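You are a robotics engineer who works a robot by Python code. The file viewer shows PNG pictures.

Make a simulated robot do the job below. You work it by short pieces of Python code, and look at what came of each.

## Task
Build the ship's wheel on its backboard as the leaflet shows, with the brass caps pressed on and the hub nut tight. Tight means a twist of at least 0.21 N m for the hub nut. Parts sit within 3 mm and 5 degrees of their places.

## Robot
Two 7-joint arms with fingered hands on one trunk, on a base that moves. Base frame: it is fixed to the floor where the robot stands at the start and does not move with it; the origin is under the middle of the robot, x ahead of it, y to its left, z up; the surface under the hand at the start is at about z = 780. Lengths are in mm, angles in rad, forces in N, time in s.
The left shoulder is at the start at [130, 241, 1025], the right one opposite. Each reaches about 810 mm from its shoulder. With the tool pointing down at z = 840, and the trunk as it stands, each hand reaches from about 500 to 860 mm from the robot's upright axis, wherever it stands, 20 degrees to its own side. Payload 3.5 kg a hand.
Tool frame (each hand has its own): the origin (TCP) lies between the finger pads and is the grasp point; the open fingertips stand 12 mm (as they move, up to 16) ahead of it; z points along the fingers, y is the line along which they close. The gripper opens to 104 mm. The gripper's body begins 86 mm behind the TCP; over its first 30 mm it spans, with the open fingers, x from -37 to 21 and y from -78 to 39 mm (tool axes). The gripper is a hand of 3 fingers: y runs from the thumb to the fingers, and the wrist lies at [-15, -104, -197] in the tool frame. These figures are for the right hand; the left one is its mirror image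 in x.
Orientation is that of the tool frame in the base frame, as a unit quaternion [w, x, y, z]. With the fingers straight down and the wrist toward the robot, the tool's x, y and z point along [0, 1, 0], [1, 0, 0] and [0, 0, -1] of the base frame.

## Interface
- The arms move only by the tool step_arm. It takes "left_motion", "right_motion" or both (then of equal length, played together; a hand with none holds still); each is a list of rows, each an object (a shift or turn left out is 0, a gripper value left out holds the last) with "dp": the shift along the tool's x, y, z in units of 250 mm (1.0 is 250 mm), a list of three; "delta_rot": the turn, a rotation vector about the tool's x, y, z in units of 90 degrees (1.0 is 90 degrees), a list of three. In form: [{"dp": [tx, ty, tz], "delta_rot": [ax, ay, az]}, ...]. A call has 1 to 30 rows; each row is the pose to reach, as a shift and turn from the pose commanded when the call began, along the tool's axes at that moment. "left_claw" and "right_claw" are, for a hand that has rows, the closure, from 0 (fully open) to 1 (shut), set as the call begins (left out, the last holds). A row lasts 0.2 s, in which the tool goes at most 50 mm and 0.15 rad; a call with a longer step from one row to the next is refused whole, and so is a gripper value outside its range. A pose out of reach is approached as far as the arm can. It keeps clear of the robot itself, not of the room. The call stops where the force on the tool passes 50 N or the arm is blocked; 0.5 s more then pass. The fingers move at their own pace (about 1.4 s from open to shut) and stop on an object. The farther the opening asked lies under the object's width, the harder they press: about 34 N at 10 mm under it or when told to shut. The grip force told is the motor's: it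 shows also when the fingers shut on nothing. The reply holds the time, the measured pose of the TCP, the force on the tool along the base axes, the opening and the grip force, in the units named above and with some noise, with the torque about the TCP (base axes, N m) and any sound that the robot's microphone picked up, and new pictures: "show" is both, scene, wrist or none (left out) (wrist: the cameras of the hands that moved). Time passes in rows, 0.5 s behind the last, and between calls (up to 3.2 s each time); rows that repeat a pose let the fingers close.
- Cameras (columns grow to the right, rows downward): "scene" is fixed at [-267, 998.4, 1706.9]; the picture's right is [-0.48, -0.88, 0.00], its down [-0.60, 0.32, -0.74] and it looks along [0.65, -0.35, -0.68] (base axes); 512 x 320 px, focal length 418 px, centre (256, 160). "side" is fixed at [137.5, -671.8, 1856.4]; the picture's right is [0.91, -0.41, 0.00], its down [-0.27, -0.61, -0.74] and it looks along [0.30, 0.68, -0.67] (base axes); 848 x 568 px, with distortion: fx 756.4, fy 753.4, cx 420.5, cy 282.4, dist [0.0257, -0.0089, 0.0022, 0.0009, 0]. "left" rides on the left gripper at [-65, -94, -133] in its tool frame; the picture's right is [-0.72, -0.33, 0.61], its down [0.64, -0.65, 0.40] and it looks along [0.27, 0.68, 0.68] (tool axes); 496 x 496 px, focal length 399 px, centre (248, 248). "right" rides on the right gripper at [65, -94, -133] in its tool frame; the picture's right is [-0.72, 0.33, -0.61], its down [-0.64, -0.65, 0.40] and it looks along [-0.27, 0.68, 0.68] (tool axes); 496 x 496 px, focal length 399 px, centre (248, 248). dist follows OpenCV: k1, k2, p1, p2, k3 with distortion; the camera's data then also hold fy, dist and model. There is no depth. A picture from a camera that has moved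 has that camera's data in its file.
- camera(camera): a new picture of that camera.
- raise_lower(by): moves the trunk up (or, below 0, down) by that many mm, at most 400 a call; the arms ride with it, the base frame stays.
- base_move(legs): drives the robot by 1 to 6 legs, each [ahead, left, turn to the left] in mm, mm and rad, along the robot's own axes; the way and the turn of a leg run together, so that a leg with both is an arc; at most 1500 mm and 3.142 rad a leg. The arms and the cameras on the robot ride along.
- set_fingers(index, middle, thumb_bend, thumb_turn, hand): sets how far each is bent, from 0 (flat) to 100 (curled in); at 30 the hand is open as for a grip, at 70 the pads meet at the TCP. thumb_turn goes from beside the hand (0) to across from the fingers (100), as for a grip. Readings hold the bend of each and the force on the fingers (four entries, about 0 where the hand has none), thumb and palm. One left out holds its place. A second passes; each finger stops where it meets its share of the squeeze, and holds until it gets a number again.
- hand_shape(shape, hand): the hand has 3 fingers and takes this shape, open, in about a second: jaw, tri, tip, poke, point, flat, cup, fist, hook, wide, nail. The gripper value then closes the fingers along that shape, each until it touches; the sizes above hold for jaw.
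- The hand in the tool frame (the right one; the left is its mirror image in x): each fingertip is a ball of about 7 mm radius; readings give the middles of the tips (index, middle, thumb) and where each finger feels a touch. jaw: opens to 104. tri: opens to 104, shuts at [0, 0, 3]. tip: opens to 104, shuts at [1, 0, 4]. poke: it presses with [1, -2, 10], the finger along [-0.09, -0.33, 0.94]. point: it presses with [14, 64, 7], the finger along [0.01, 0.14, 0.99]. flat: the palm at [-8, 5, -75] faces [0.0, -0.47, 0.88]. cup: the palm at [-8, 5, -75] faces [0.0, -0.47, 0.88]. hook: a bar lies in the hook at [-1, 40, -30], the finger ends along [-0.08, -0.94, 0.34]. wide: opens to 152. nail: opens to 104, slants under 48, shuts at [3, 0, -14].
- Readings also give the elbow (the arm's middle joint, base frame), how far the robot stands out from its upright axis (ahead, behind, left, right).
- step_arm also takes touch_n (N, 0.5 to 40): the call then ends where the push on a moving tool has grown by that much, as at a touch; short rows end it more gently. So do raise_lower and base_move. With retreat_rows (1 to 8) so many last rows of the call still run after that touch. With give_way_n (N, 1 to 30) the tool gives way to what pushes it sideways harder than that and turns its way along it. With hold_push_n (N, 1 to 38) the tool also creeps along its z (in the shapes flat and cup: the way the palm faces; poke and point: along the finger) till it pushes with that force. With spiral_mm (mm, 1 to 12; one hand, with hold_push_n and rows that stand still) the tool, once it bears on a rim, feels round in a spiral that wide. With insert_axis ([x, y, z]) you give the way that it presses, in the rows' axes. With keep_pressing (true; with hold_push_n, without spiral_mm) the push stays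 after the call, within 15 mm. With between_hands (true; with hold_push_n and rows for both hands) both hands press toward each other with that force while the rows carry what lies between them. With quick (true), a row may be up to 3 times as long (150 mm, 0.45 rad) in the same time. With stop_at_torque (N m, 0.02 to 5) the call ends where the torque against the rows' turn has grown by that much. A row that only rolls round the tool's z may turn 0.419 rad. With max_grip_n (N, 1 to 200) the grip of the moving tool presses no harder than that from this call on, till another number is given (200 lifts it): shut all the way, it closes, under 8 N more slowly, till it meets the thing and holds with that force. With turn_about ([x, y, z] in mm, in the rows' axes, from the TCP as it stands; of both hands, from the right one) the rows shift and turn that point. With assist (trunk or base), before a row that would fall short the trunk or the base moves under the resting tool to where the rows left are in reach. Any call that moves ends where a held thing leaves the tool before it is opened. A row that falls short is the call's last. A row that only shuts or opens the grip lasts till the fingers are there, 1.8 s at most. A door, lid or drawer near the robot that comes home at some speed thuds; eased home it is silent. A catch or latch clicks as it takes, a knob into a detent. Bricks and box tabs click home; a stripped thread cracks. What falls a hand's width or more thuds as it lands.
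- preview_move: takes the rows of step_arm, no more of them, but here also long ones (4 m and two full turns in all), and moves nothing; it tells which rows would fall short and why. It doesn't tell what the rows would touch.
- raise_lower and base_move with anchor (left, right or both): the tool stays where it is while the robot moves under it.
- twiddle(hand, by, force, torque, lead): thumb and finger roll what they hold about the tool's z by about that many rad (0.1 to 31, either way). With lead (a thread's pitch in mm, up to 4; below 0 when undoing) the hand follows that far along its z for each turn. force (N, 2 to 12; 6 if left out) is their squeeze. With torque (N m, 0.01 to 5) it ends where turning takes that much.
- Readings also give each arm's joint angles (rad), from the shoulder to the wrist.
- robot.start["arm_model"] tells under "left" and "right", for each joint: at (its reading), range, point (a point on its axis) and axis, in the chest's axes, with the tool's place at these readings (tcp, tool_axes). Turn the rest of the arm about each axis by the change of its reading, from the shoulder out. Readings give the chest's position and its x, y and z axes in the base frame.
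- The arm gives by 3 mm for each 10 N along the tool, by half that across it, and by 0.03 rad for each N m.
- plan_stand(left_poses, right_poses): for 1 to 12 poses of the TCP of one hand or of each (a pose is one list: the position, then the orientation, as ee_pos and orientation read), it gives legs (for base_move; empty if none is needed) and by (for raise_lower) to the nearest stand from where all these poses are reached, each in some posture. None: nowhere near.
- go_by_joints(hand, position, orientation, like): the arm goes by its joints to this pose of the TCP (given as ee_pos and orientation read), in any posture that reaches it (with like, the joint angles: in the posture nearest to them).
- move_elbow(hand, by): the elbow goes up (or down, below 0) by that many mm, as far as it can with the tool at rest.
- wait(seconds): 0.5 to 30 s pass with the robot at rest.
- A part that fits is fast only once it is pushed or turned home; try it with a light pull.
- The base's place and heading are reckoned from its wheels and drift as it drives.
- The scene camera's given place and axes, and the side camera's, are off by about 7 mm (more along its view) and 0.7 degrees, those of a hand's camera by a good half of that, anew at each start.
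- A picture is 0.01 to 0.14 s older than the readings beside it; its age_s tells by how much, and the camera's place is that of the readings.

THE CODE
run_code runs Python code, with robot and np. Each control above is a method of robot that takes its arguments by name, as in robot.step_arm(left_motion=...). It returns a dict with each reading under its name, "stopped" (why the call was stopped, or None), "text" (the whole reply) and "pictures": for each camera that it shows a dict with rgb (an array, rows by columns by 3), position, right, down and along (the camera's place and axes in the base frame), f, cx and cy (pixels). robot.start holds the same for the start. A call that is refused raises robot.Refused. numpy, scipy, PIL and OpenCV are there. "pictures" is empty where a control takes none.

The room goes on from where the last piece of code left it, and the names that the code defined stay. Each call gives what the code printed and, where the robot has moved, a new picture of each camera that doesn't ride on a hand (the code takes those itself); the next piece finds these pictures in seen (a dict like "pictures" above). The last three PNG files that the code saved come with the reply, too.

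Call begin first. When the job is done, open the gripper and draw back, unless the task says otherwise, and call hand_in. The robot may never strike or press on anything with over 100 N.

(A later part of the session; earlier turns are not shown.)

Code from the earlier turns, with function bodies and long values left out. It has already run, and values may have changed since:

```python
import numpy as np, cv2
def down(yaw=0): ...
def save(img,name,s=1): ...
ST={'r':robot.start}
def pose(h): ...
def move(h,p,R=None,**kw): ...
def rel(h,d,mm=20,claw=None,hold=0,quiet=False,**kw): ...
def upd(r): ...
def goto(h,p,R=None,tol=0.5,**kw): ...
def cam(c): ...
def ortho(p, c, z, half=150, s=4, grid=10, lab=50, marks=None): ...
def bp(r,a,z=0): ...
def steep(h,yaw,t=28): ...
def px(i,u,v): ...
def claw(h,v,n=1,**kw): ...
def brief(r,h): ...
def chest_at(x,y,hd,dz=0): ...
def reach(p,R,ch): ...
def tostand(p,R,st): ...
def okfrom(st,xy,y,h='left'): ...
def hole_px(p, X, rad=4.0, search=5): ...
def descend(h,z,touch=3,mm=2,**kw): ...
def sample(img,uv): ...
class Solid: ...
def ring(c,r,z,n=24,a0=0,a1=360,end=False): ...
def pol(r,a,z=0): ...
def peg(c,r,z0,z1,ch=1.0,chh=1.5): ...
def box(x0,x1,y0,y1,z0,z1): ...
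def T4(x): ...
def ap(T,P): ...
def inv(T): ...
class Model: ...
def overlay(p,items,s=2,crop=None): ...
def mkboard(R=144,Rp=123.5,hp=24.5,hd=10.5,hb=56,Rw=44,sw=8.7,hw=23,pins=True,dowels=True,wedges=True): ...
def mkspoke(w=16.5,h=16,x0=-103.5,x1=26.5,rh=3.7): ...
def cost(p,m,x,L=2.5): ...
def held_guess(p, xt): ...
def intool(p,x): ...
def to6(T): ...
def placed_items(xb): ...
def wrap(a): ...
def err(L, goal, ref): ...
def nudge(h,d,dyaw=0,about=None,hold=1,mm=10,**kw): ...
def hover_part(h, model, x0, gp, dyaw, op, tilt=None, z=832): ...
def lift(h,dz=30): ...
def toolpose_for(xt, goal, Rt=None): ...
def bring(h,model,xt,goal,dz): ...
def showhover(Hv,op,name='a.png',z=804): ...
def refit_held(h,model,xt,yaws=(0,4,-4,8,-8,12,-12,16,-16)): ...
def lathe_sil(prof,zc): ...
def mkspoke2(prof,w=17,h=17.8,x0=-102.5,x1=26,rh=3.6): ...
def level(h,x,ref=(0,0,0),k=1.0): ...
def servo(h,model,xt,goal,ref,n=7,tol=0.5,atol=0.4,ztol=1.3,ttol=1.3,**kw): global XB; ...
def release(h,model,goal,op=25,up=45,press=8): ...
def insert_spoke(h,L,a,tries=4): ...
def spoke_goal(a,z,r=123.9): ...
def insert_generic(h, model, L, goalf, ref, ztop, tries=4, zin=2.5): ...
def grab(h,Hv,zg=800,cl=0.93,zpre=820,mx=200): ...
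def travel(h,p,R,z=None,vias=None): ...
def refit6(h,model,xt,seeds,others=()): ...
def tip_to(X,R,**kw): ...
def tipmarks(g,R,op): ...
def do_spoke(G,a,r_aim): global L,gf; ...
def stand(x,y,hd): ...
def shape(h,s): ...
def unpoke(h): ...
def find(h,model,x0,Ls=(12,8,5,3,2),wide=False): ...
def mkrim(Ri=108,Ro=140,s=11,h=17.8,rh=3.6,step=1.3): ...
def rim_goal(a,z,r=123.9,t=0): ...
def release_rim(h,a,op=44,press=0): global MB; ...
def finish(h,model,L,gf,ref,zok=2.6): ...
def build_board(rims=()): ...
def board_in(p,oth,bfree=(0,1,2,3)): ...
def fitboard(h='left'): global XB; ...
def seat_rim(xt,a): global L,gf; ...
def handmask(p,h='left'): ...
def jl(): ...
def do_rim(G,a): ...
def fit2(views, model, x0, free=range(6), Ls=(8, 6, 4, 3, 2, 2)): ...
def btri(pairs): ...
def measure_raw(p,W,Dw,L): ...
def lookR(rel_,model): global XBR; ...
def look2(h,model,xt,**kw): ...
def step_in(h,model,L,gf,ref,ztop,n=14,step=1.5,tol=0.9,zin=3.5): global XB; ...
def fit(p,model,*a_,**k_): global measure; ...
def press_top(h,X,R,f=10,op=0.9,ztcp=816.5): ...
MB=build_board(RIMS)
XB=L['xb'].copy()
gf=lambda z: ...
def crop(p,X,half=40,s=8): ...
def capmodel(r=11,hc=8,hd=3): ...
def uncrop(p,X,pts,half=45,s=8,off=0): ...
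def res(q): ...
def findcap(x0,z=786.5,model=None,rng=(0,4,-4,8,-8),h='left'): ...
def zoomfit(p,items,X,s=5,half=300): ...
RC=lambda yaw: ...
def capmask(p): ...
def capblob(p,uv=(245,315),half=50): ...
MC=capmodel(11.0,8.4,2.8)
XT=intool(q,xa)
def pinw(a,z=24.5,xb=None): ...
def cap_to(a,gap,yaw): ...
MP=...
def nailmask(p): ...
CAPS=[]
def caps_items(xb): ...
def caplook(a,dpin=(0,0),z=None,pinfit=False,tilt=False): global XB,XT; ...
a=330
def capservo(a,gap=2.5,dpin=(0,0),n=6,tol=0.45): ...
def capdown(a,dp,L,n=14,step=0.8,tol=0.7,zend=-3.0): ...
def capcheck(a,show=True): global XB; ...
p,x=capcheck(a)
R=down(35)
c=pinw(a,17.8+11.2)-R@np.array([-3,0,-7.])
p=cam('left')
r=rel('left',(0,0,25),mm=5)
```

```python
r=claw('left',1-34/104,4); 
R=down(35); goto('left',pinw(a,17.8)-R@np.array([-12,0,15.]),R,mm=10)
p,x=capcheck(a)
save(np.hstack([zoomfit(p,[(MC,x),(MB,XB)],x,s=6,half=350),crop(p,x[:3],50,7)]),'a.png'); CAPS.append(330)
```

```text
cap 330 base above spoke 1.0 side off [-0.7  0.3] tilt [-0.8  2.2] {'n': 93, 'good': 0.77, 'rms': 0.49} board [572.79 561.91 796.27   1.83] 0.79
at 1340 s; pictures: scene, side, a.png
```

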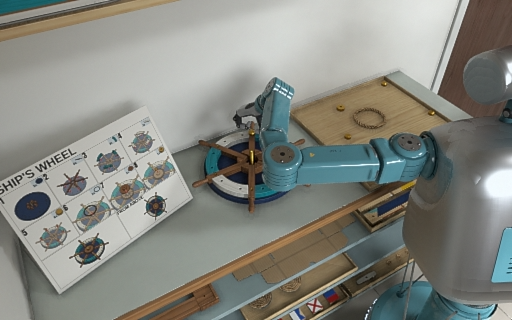

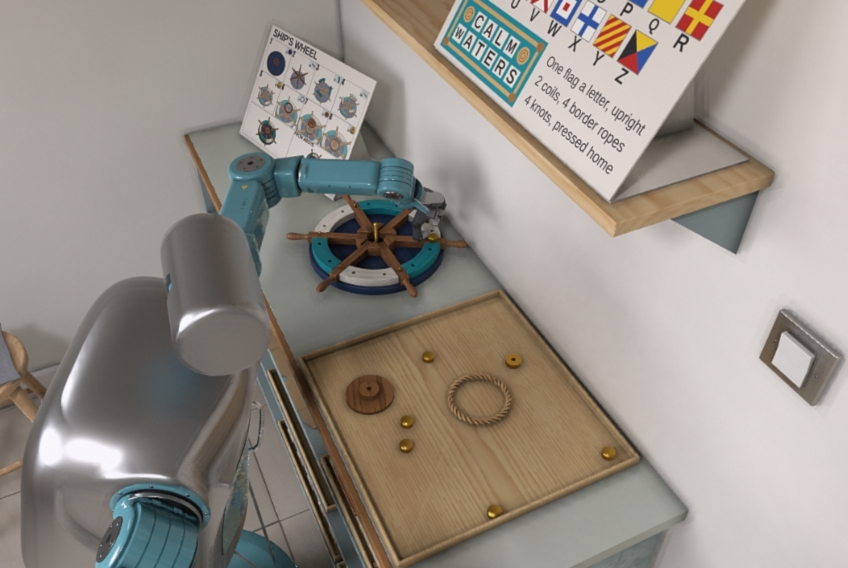

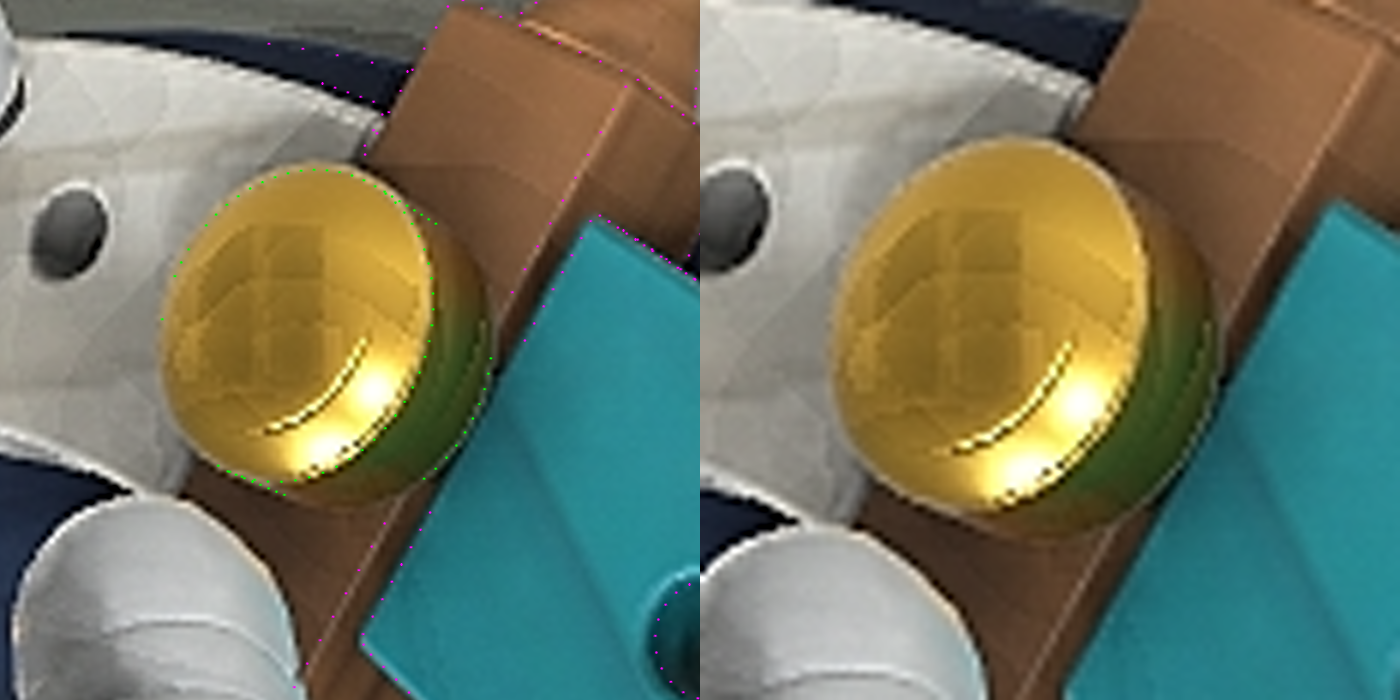

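```python
rel('left',(0,0,30),mm=10,quiet=True)
travel('left',(715,-85,830),down(-38),z=890); brief(ST['r'],'left'); jl()
p,x,i1=findcap((718,-113)); print(x,i1)
save(np.hstack([ortho(p,x,786.5,(60,60),6),ortho(p,x,801,(60,60),6,marks=[x[:2]])]),'a.png'); save(overlay(p,[(MC,x)],1.5),'b.png')
```

```text
[l] t=1347 p=[716.6 -85.4 828.4] yaw=-38.2 z=[0.005, -0.002] F=[0.1, 1.4, -0.4] T=[-0.01, 0.04, -0.04] op=33.9 g=0.1 elb_z=1004  
joint margins [1.07 0.65 1.1  0.98 1.7  0.91 2.41] elbow [513.0, 238.9, 1004.2]
[ 726.57 -107.52  786.5     0.      0.      0.  ] {'n': 110, 'good': 0.93, 'rms': 0.39}
at 1348 s; pictures: scene, side, a.png, b.png
```

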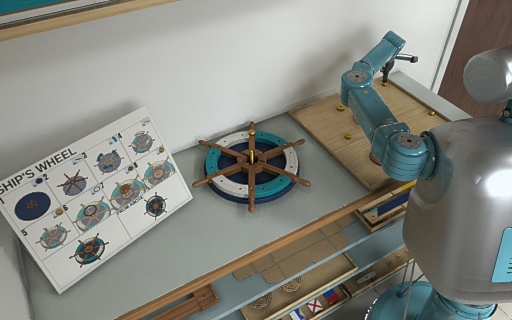

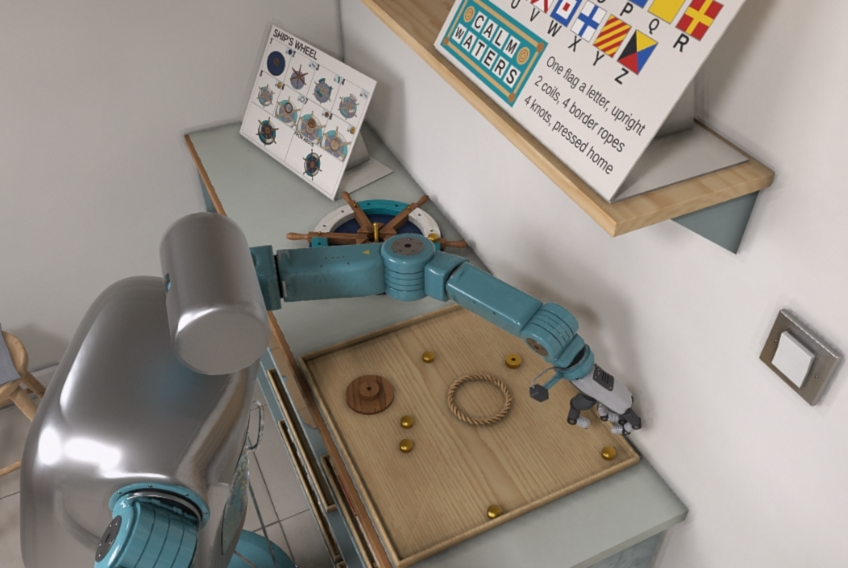

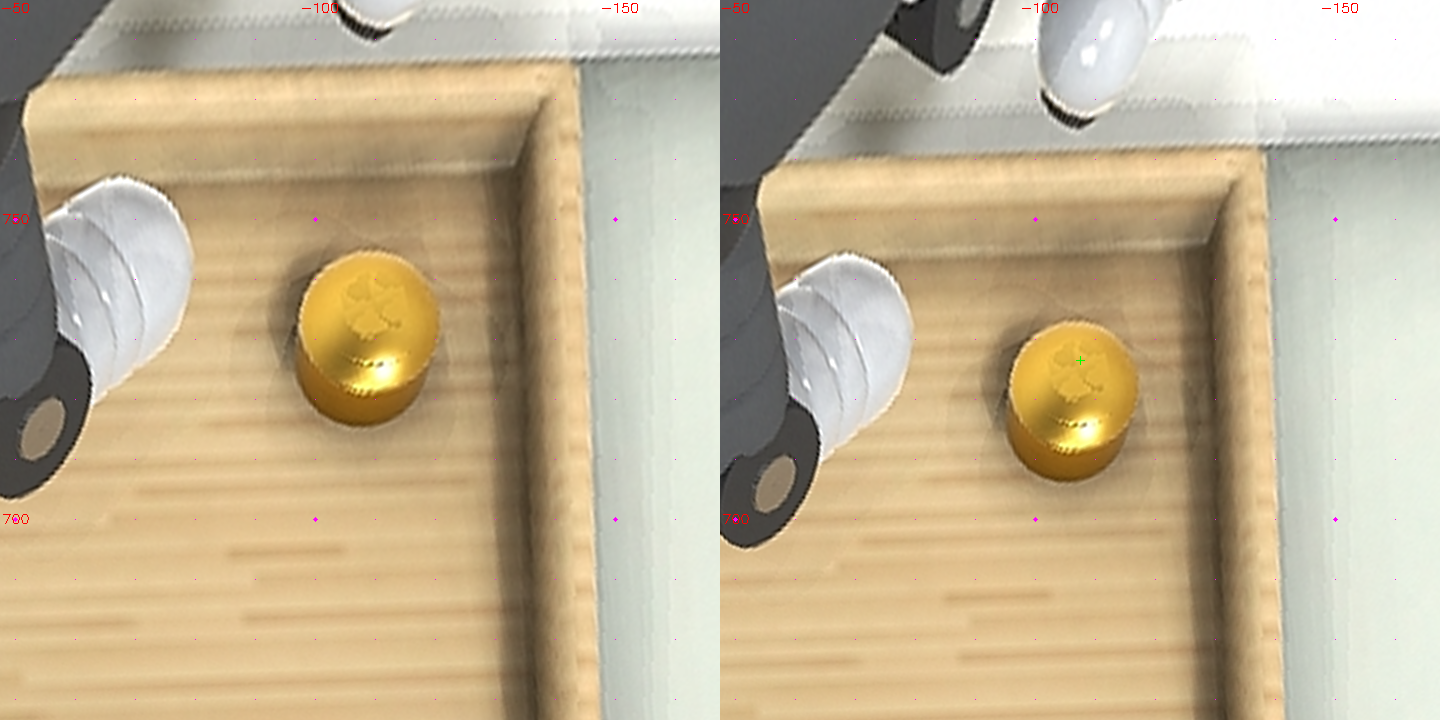

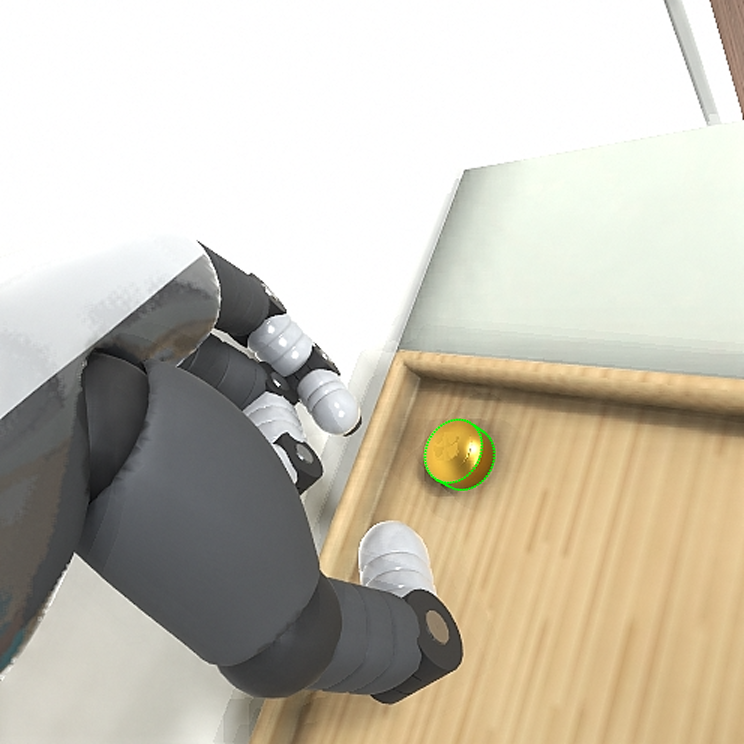

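```python
def cap_lower(x,yaw,dy=0,dx=0,op=33):
    claw('left',1-op/104,3,max_grip_n=15)
    R=down(yaw); off=np.array([-2.0+dx,-0.5+dy,0.]); c=x[:3]-R@off
    r=move('left',(c[0],c[1],806),R,mm=6,touch_n=3,quiet=True); assert not r['stopped'],r['stopped']
    goto('left',(c[0],c[1],800),R,mm=6)
    p,x,i1=findcap(x); print(x[:2],i1); assert i1['good']>0.6
    c=x[:3]-R@off
    goto('left',(c[0],c[1],792),R,mm=4,touch_n=3)
    r=descend('left',774,touch=2.5,mm=1.2); print(r['left_finger forces'],r.get('left_touch'))
    p,x,i1=findcap(x,rng=(0,2,-2)); print(x[:2],i1,'in tool',to6(intool(p,x))[:3])
    return p,x
p,x=cap_lower(x,-39,dy=3)
save(overlay(p,[(MC,x)],2),'a.png')
```

```text
[ 724.9  -107.18] {'n': 94, 'good': 0.87, 'rms': 0.46}
[l] t=1357 p=[ 722.6 -103.7  786.8] yaw=-39.1 z=[-0.002, 0.004] F=[1.0, 1.0, 0.9] T=[-0.03, -0.01, 0.0] op=33.2 g=0.1 elb_z=984 STOP:stopped in row 6 (left hand): the force on the tool changed by as much as was asked; the commanded pose now li 
[0.8, 0.0, 0.1, 0.0, 0.1, 0.1] [[-3.6, 43.1, -15.7], None, None]
[ 726.04 -105.99] {'n': 110, 'good': 0.8, 'rms': 0.46} in tool [0.46 4.19 0.59]
at 1357 s; pictures: scene, side, a.png
```

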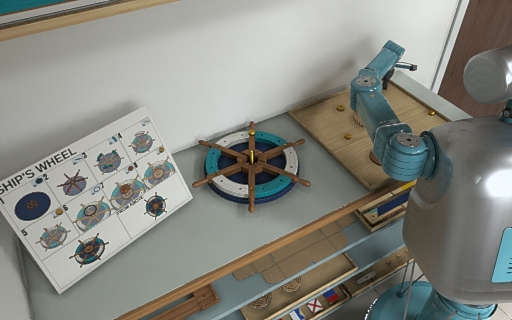

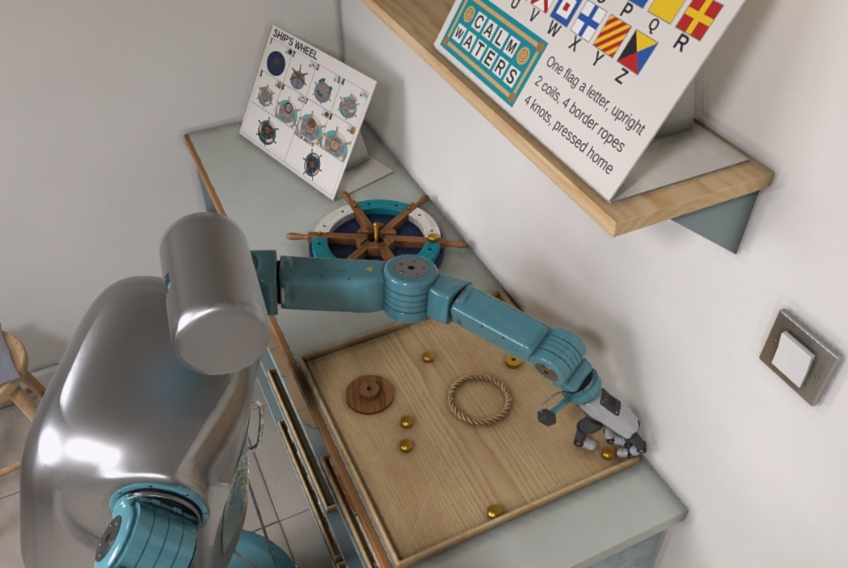

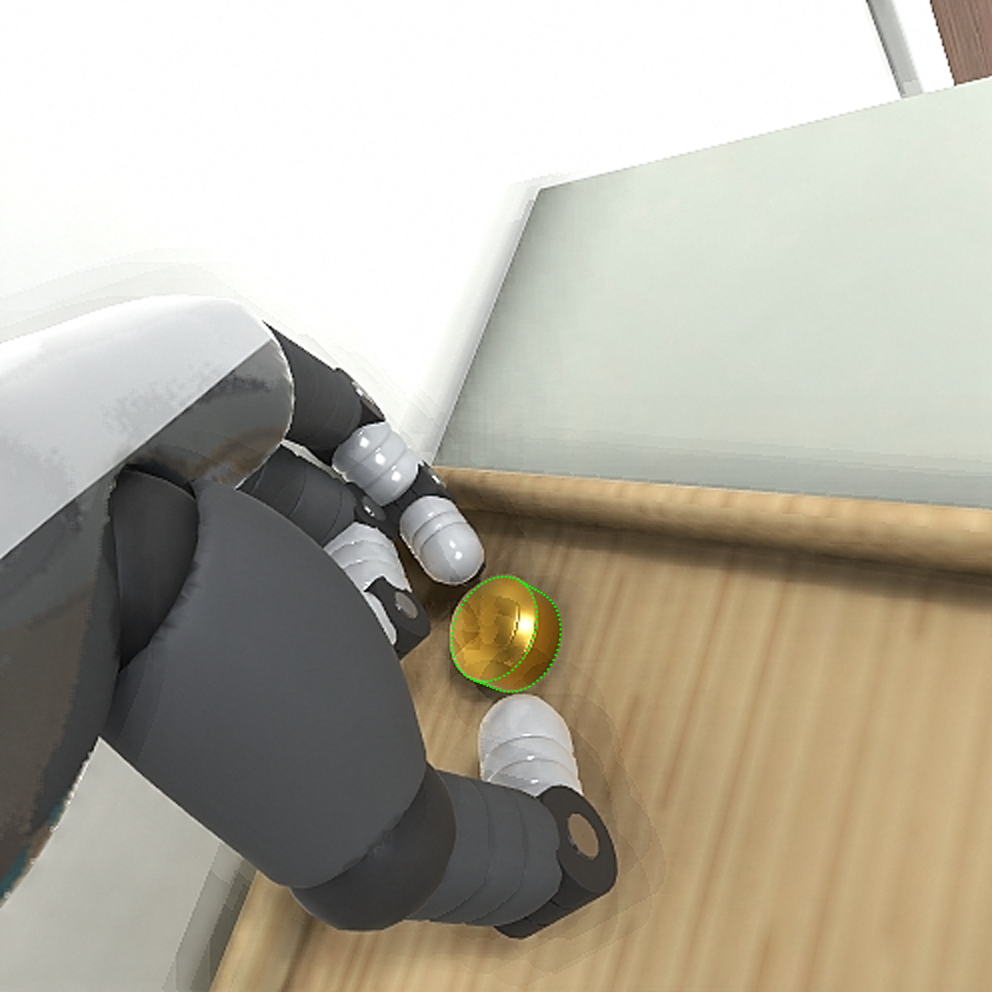

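```python
R=down(-39)
for k in range(5):
    xt_=to6(intool(p,x))[:3]
    d=R@np.array([np.clip(xt_[0]+1.8,-2,2),-5.5,0]); rel('left',d,mm=2,quiet=True)
    if pose('left')[0][2]>782.5: r=descend('left',781.5,touch=2.0,mm=1)
    p,x,i1=findcap(x[:3]+d*(0.3 if k==0 else 1),rng=(0,3,-3)); print(x[:2],i1,'in tool',to6(intool(p,x))[:3],pose('left')[0],ST['r'].get('left_touch'))
save(overlay(p,[(MC,x)],2),'a.png')
```

```text
[l] t=1360 p=[721.4 -99.8 780.9] yaw=-39.1 z=[-0.003, 0.005] F=[0.5, -0.6, -0.1] T=[0.0, -0.03, 0.02] op=33.1 g=0.1 elb_z=981  
[ 720.12 -104.58] {'n': 102, 'good': 0.89, 'rms': 0.44} in tool [-4.49  2.02 -5.52] [721.4 -99.8 781. ] None
[ 715.59 -101.86] {'n': 103, 'good': 0.91, 'rms': 0.42} in tool [-3.74  4.33 -5.12] [714.6 -96.2 781.4] None
[709.07 -99.78] {'n': 100, 'good': 0.83, 'rms': 0.4} in tool [-3.63  3.56 -4.62] [708.6 -94.7 781.9] None
[705.84 -96.62] {'n': 99, 'good': 0.92, 'rms': 0.46} in tool [-1.53  4.13 -5.42] [703.6 -92.8 781.1] None
[701.49 -93.03] {'n': 99, 'good': 0.85, 'rms': 0.37} in tool [-2.01  3.56 -5.32] [700.  -89.2 781.2] None
at 1366 s; pictures: scene, side, a.png
```

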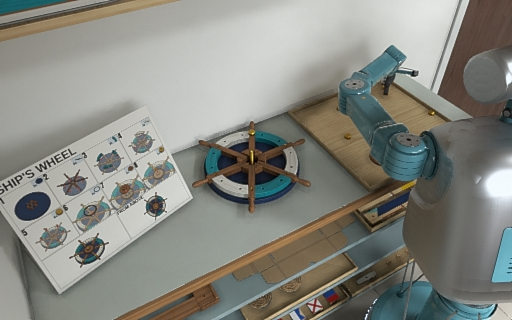

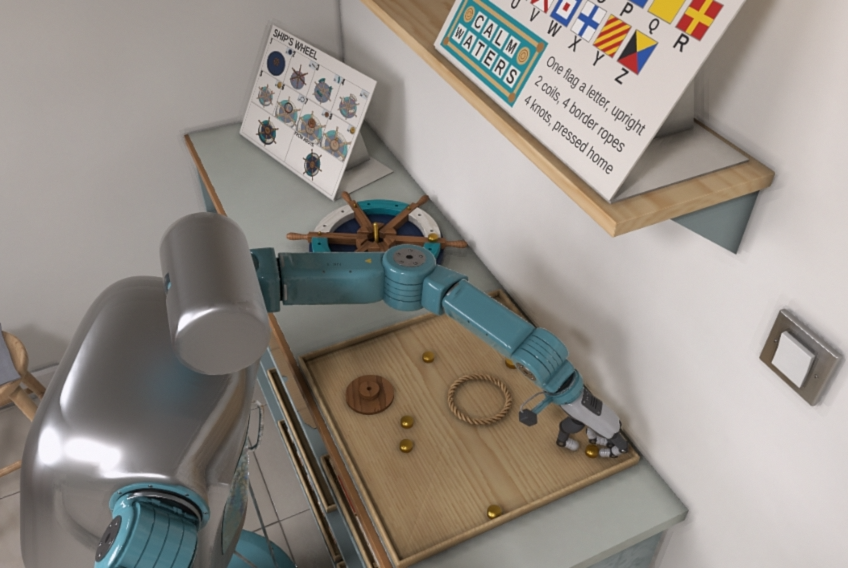

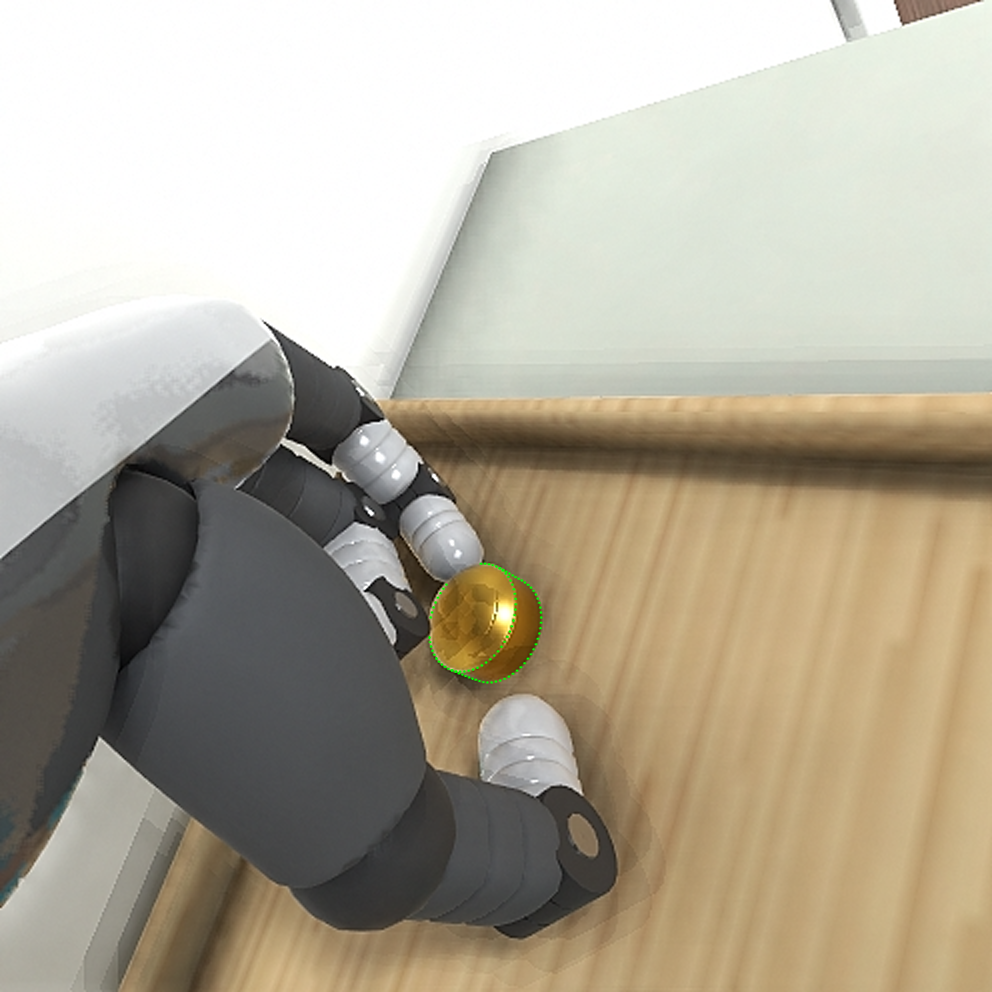

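```python
def cap_grip(p,x,want=(-1.8,-0.5)):
    global XT
    R=pose('left')[1]; e=to6(intool(p,x))[:2]-want
    if np.hypot(*e)>1.2:
        rel('left',R@np.r_[e,0]*[1,1,0]+[0,0,1],mm=2,quiet=True)
    r=descend('left',774,touch=2.5,mm=1.0); z=pose('left')[0][2]; print(r.get('left_touch'))
    assert z<781.8,'not on the floor'
    p,x,i1=findcap(x,rng=(0,2,-2)); print('before',i1,'in tool',to6(intool(p,x))[:3])
    r=claw('left',1.0,4,max_grip_n=5,hold_push_n=3); brief(r,'left'); print(r['left_finger forces'],r['left_fingertips'],r.get('left_touch'))
    r=rel('left',(0,0,9),mm=3,quiet=True); r=upd(robot.wait(seconds=1.5)); print(r['left_opening'],r['left_finger forces'],r.get('left_touch'))
    assert r['left_opening']>14
    q=cam('left'); q['hand']='left'; q['mask']=nailmask(q)
    T0=np.eye(4); T0[:3,:3]=XT[:3,:3]; T0[:3,3]=[-1,-1.3,-7.2]; x0=held_guess(q,T0); x0[3:]=0
    xa,ia=fit(q,MC,x0,free=(0,1),Ls=(7,5,3,2)); xb_,ib=fit(q,MC,xa,free=(0,1,4,5),Ls=(3,2,2)); XT=intool(q,xa); print('held',to6(XT)[:3],ia,'tilt',xb_[4:],ib)
    return q,xa
def cap_carry(a,yaw,gap=22):
    rel('left',(0,0,25),mm=8,quiet=True)
    t,R=cap_to(a,gap,yaw); travel('left',t,R,z=885); brief(ST['r'],'left'); jl()
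    return caplook(a,pinfit=True)
q,xa=cap_grip(p,x)
a=30; L=cap_carry(a,10)
save(np.hstack([zoomfit(q,[(MC,xa)],xa,half=372),overlay(L['p'],[(MC,L['x']),(MB,L['xb'])],1.5)]),'a.png')
```

```text
[l] t=1368 p=[703.7 -90.7 779.8] yaw=-39.1 z=[0.0, 0.004] F=[-0.4, 0.3, 1.6] T=[-0.01, 0.0, 0.03] op=33.8 g=0.1 elb_z=975 STOP:stopped in row 6 (left hand): the force on the tool changed by as much as was asked; the commanded pose now li 
[[-5.9, 19.8, -7.0], None, None]
before {'n': 106, 'good': 0.9, 'rms': 0.39} in tool [-2.58 -0.31 -6.3 ]
[l] t=1371 p=[703.  -91.4 779.2] yaw=-39.1 z=[-0.001, 0.002] F=[-0.2, 0.1, 2.9] T=[-0.05, -0.01, -0.01] op=18.2 g=4.8 elb_z=974  
[8.9, 0.1, 0.0, 0.0, 5.8, 0.0] [[-3.7, 14.5, -14.3], [8.5, -4.6, -56.2], [-3.0, -17.7, -15.1]] [[-5.4, 12.6, -12.0], None, [-1.9, -12.1, -15.0]]
17.4 [5.1, 0.1, 0.0, 0.0, 4.9, 0.0] [[-4.0, 11.1, -14.5], None, [-2.2, -11.8, -14.8]]
held [-3.57 -1.74 -7.2 ] {'n': 79, 'good': 0.8, 'rms': 0.37} tilt [-1.17  0.15] {'n': 78, 'good': 0.9, 'rms': 0.41}
[l] t=1383 p=[680.  630.3 837.2] yaw=9.8 z=[0.004, -0.001] F=[-0.3, 0.3, 0.0] T=[0.02, 0.01, 0.0] op=16.4 g=5.2 elb_z=1012  
joint margins [1.12 0.71 1.14 1.04 1.44 0.98 2.73] elbow [294.4, 616.7, 1012.5]
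  cap d [-0.31  0.71] gap 23.1 tilt [-0.9  0.1] 1.0 board [573.96 562.45 796.79   1.89] 0.9 F [0.01, -0.06, -0.16] tcpz 837.2 (array([-0.85,  0.18]), {'n': 43, 'good': 0.86, 'rms': 0.33})
at 1383 s; pictures: scene, side, a.png
```

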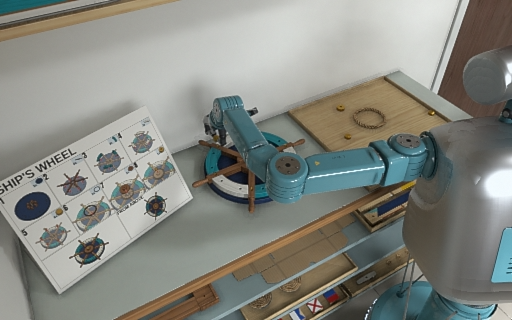

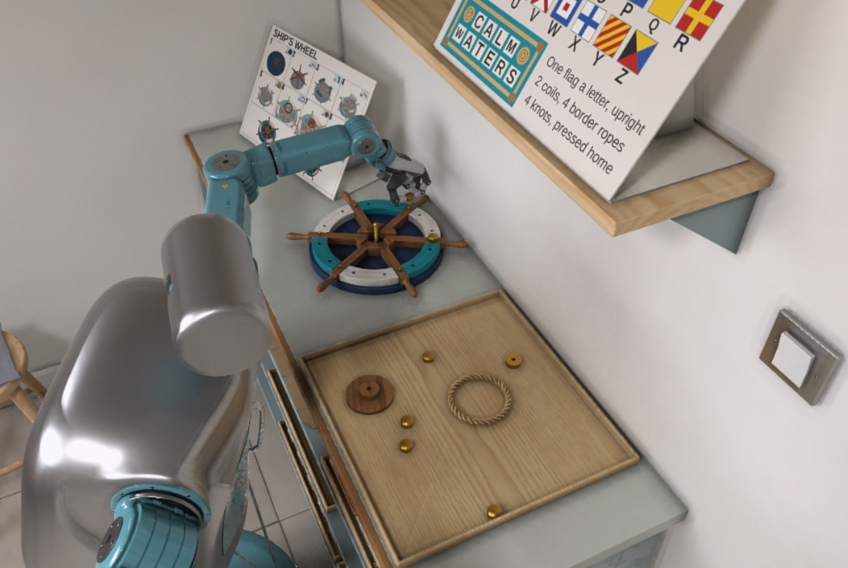

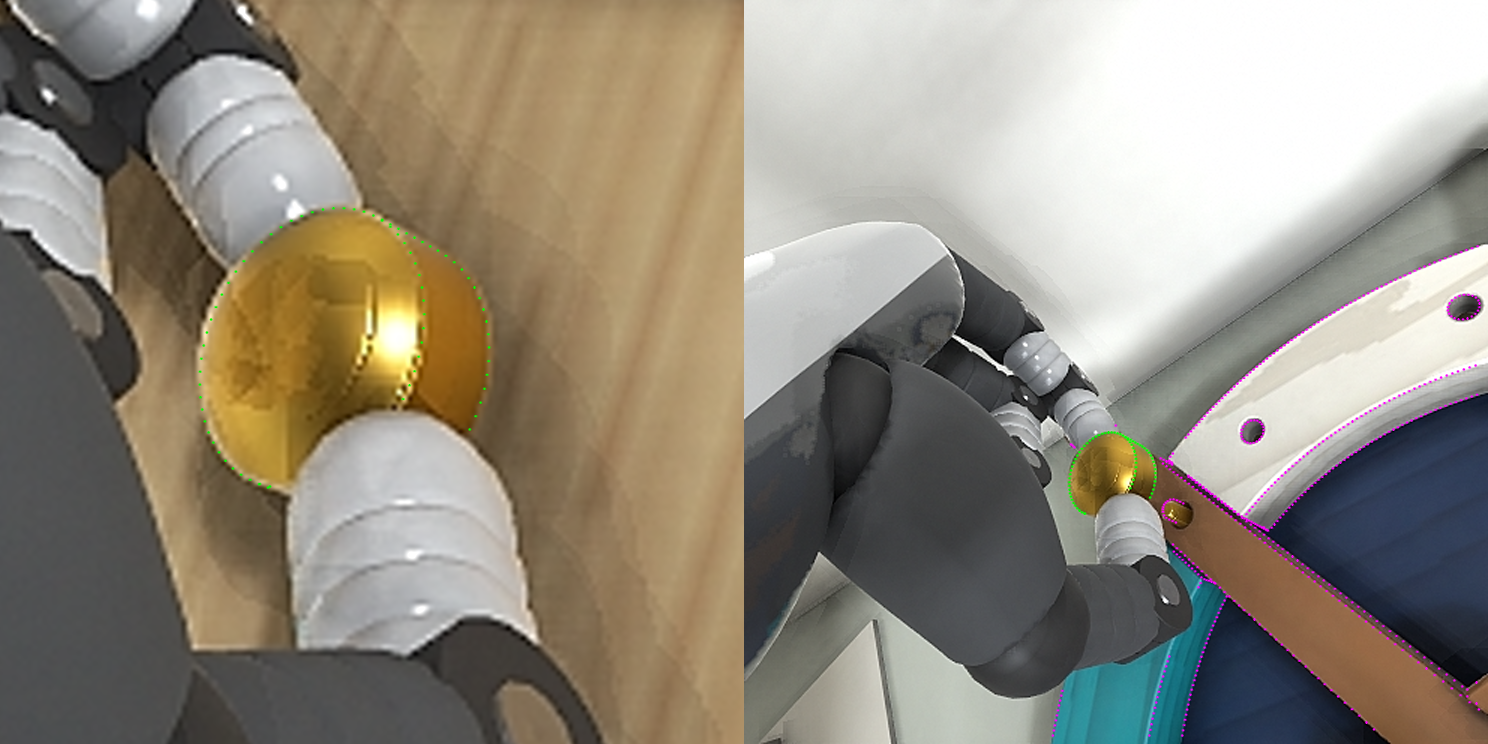

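```python
CAMT=np.array([-65,-94,-133.])
def setz(z=-6.4):
    XT[:3,3]=CAMT+(XT[:3,3]-CAMT)*(z-CAMT[2])/(XT[2,3]-CAMT[2])
def cap_insert(a,L,dp=(0,0),n=26):
    rel('left',np.r_[L['d'],7-L['gap']],mm=4,hold=1,quiet=True); L=caplook(a,dp); eng=False
    for k in range(n):
        e=np.hypot(*L['d']); F=np.array(ST['r']['left_mean force']); fl=np.hypot(*F[:2])
        if L['i1']['good']<0.5 or L['i2']['good']<0.5 or np.abs(L['tilt']).max()>9: print('odd'); L['ok']=False; return L
        if F[2]>1.8 or L['gap']<-6.5:
            L['ok']=L['gap']<-3; return L
        if L['gap']<-1.3 or (fl>1.2 and L['gap']<0.5): eng=True
        if eng: dxy=np.clip(F[:2]*0.35,-0.6,0.6); dz=-1.0
        else: dxy=np.clip(L['d']*0.5,-1.2,1.2); dz=-1.5 if L['gap']>4 else (-0.9 if (e<0.9 or L['gap']>2.2) else 0)
        rel('left',np.r_[dxy,dz],mm=3,hold=1,quiet=True); L=caplook(a,dp)
    L['ok']=False; return L
def cap_press(a,yaw):
    rel('left',(0,0,0.8),mm=3,hold=1,quiet=True)
    claw('left',1-32/104,4); rel('left',(0,0,22),mm=5,quiet=True)
    p,x=capcheck(a)
    claw('left',1.0,6,max_grip_n=15)
    R=down(yaw); c=pinw(a,17.8+11.2)-R@np.array([-3.3,-0.8,-5.])
    goto('left',c+[0,0,4],R,mm=5)
    r=rel('left',(0,0,-9),mm=1,touch_n=3,quiet=True); print('touch %.1f expected %.1f'%(pose('left')[0][2],c[2]))
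    snapped='snap' in r['text']
    for f in (7,12,16):
        r=rel('left',(0,0,0),hold=6,hold_push_n=f); snapped|='snap' in r['text']
    r=rel('left',(0,0,25),mm=5,quiet=True); claw('left',1-33/104,4)
    goto('left',pinw(a,17.8)-R@np.array([-12,0,15.]),R,mm=10)
    p,x=capcheck(a); CAPS.append(a); print('SNAPPED',snapped)
    return zoomfit(p,[(MC,x),(MB,XB)],x,s=5,half=372)
setz(); L=caplook(a)
L=cap_insert(a,L); print(L['ok'])
save(zoomfit(L['p'],[(MC,L['x']),(MB,L['xb'])],L['x'],s=5,half=400),'a.png')
```

```text
cap d [-0.93  0.16] gap 22.3 tilt [-0.9  0.7] 0.96 board [573.95 562.47 796.77   1.9 ] 0.9 F [0.5, -0.35, -0.04] tcpz 837.2 
  cap d [ 1.2  -0.24] gap 6.0 tilt [-1.7  0.5] 0.83 board [574.47 562.62 796.34   1.79] 0.92 F [0.05, -0.03, -0.18] tcpz 820.4 
  cap d [0.55 0.25] gap 5.1 tilt [-2.5 -0.3] 0.88 board [573.57 562.14 796.49   1.92] 0.94 F [-0.21, 0.32, -0.66] tcpz 819.7 
  cap d [1.35 1.55] gap 4.2 tilt [-2.5 -1.3] 0.92 board [574.49 562.06 795.22   1.8 ] 0.93 F [0.05, -0.1, -0.97] tcpz 817.5 
  cap d [-0.   -0.63] gap 0.8 tilt [-2.9 -0.9] 0.41 board [574.94 563.6  796.71   1.69] 0.9 F [0.25, 0.11, -0.53] tcpz 815.6 
odd
False
at 1389 s; pictures: scene, side, a.png
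```

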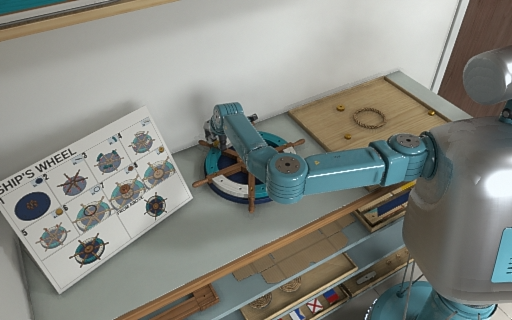

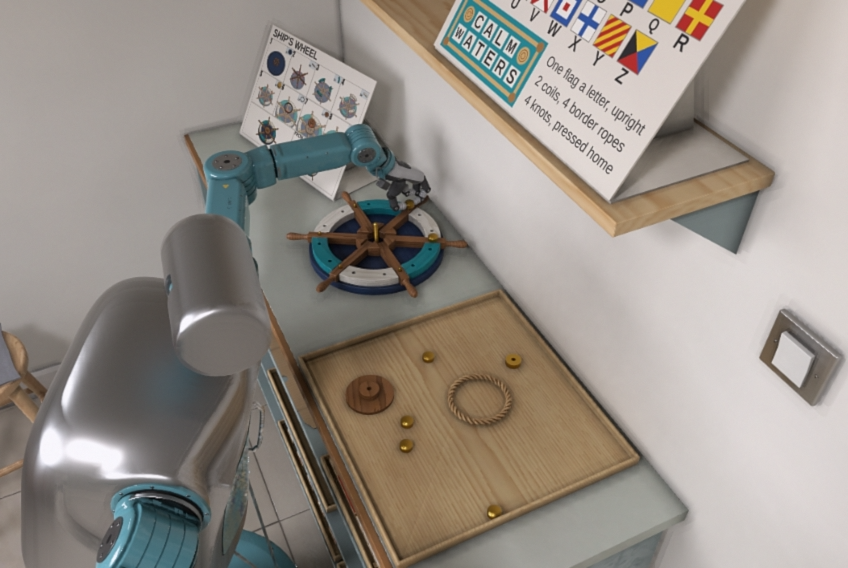

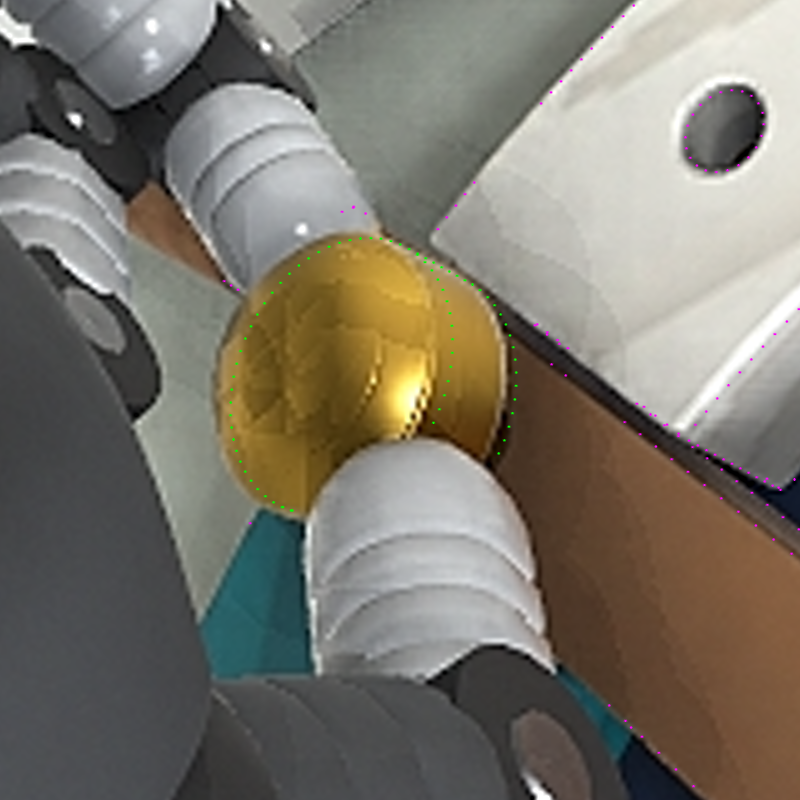

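```python
def caplook(a,dpin=(0,0),z=None,pinfit=False):
    global XB,XT
    upd(robot.wait(seconds=0.5)); p=cam('left'); p['hand']='left'; p['mask']=nailmask(p)
    x0=held_guess(p,XT); x0[3:]=0
    xb,i2=board_in(p,[(MC,T4(x0))]+caps_items(XB))
    if i2['good']>0.55: XB=xb.copy()
    c=[fit(p,MC,x0,free=(0,1),Ls=Ls) for Ls in [(2,2,2),(3,2,2),(4,3,2,2)]]
    if max(t[1]['good'] for t in c)<0.7: c+=[fit(p,MC,x0+[dx,dy,0,0,0,0],free=(0,1),Ls=(3,2,2)) for dx,dy in [(1,0),(-1,0),(0,1),(0,-1)]]
    x,i1=max(c,key=lambda t:t[1]['good'])
    xt_,it=fit(p,MC,x,free=(0,1,4,5),Ls=(2,2,2))
    if i1['good']>0.7: XT=intool(p,x)
    pw=ap(T4(xb),pol(123.9,a,0)+np.r_[dpin,0]); L=dict(p=p,x=x,xb=xb,i1=i1,i2=i2,tilt=xt_[4:],d=pw[:2]-x[:2],gap=x[2]-xb[2]-24.5)
    if pinfit:
        y,ip=fit(p,MP,np.r_[pw,0,0,0],free=(0,1),others=[(MC,T4(x))],Ls=(3,2,2)); L['dpin']=ap(inv(T4(xb)),y[:3])[:2]-pol(123.9,a,0)[:2]; L['pin']=y; L['ip']=ip
    F=ST['r'].get('left_mean force')
    print('  d',L['d'],'gap %.1f'%L['gap'],'tilt',L['tilt'].round(1),i1['good'],i2['good'],'F',F,'tcpz %.1f'%pose('left')[0][2],(L['dpin'],ip) if pinfit else '')
    return L
def cap_insert(a,L,dp=(0,0),n=26):
    if L['gap']>8: rel('left',np.r_[L['d'],7-L['gap']],mm=4,hold=1,quiet=True); L=caplook(a,dp)
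    eng=False
    for k in range(n):
        e=np.hypot(*L['d']); F=np.array(ST['r']['left_mean force']); fl=np.hypot(*F[:2])
        if L['i1']['good']<0.5 or L['i2']['good']<0.5 or np.abs(L['tilt']).max()>9: print('odd'); L['ok']=False; return L
        if F[2]>1.8 or L['gap']<-6.5:
            L['ok']=L['gap']<-3; return L
        if L['gap']<-1.8 or (fl>1.2 and L['gap']<0.5): eng=True
        if eng: dxy=np.clip(F[:2]*0.35,-0.6,0.6); dz=-1.0
        else: dxy=np.clip(L['d']*0.45,-1.0,1.0); dz=-1.2 if L['gap']>4 else (-0.9 if (e<0.9 or L['gap']>2.2) else 0)
        rel('left',np.r_[dxy,dz],mm=3,hold=1,quiet=True); L=caplook(a,dp)
    L['ok']=False; return L
L=caplook(a); L=cap_insert(a,L); print(L['ok'])
save(zoomfit(L['p'],[(MC,L['x']),(MB,L['xb'])],L['x'],s=5,half=400),'a.png')
```

```text
d [-0.24 -1.54] gap 0.8 tilt [-3.8 -1.4] 0.51 0.89 F [-0.14, -0.58, -0.22] tcpz 815.6 
  d [-0.31  0.62] gap 3.1 tilt [-2.5 -1.4] 0.9 0.9 F [0.02, 0.08, -0.61] tcpz 816.7 
  d [-1.31 -0.07] gap 1.3 tilt [-2.8 -1.1] 0.79 0.91 F [0.06, -0.35, 0.13] tcpz 816.1 
  d [-0.23 -0.41] gap 1.2 tilt [-2.2 -1. ] 0.82 0.89 F [-0.04, 0.17, -1.04] tcpz 815.6 
  d [ 0.32 -0.18] gap 1.0 tilt [-2.1 -1.7] 0.83 0.9 F [-0.51, -0.17, 0.29] tcpz 815.0 
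  d [1.11 0.49] gap -0.5 tilt [-0.4  1.8] 0.85 0.91 F [-0.68, 0.07, 0.07] tcpz 813.1 
  d [0.75 0.36] gap 0.2 tilt [0.8 0.8] 0.92 0.86 F [-2.06, -0.17, -0.86] tcpz 814.5 
  d [0.55 0.22] gap 0.1 tilt [-0.   2.1] 0.81 0.9 F [-1.11, -0.15, 1.94] tcpz 813.7 
False
at 1397 s; pictures: scene, side, a.png
```

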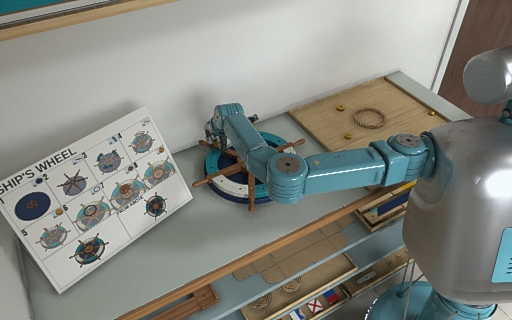

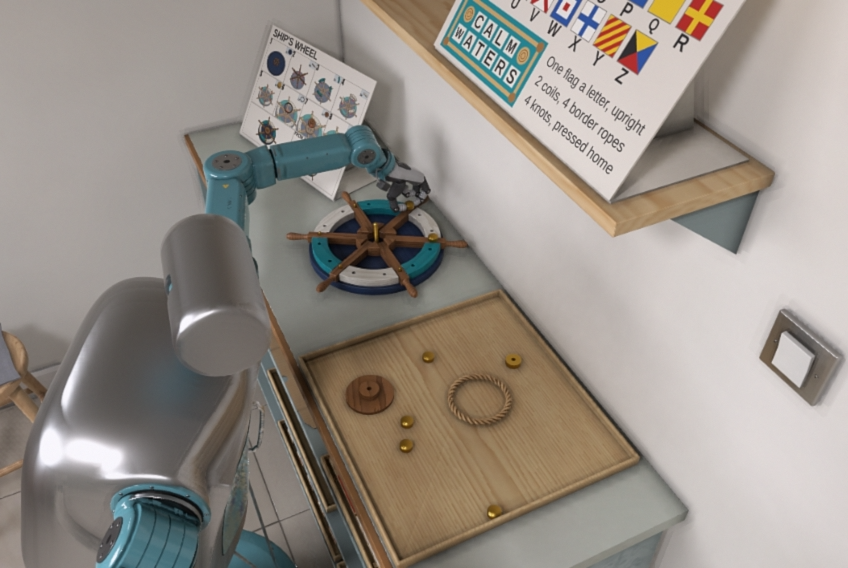

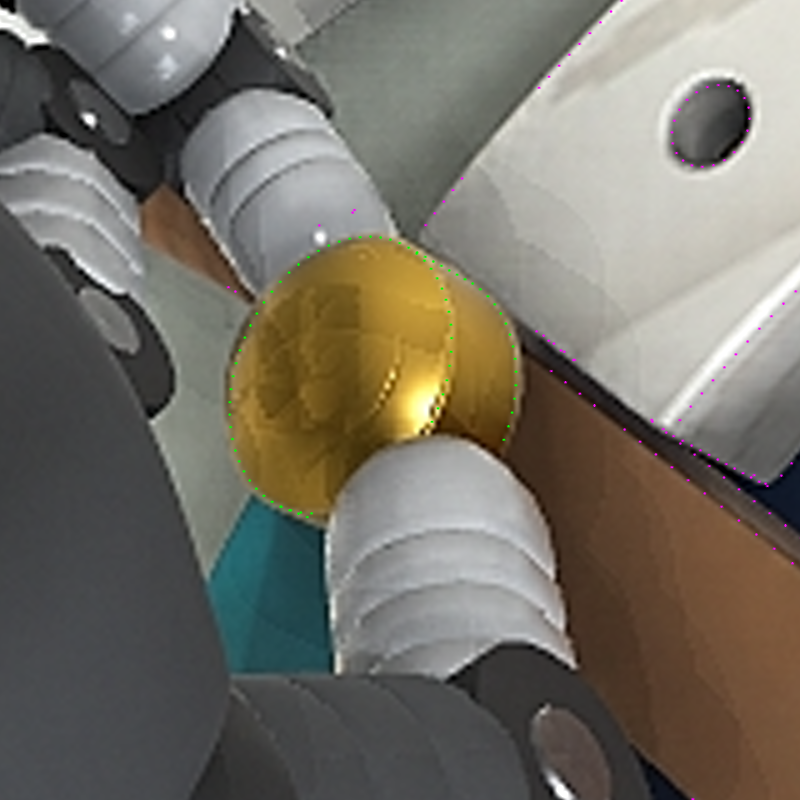

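```python
dp=(-0.85,0.18)
for k in range(5):
    rel('left',(-0.6,0,0),mm=3,hold=1,quiet=True); L=caplook(a,dp)
    if L['gap']<-1.2 or ST['r']['left_mean force'][2]<0.6: break
save(zoomfit(L['p'],[(MC,L['x']),(MB,L['xb'])],L['x'],s=5,half=400),'a.png')
```

```text
d [0.47 0.63] gap -1.1 tilt [-1.4  0.2] 0.96 0.96 F [-0.81, 0.2, -0.05] tcpz 812.7
at 1398 s; pictures: scene, side, a.png
```

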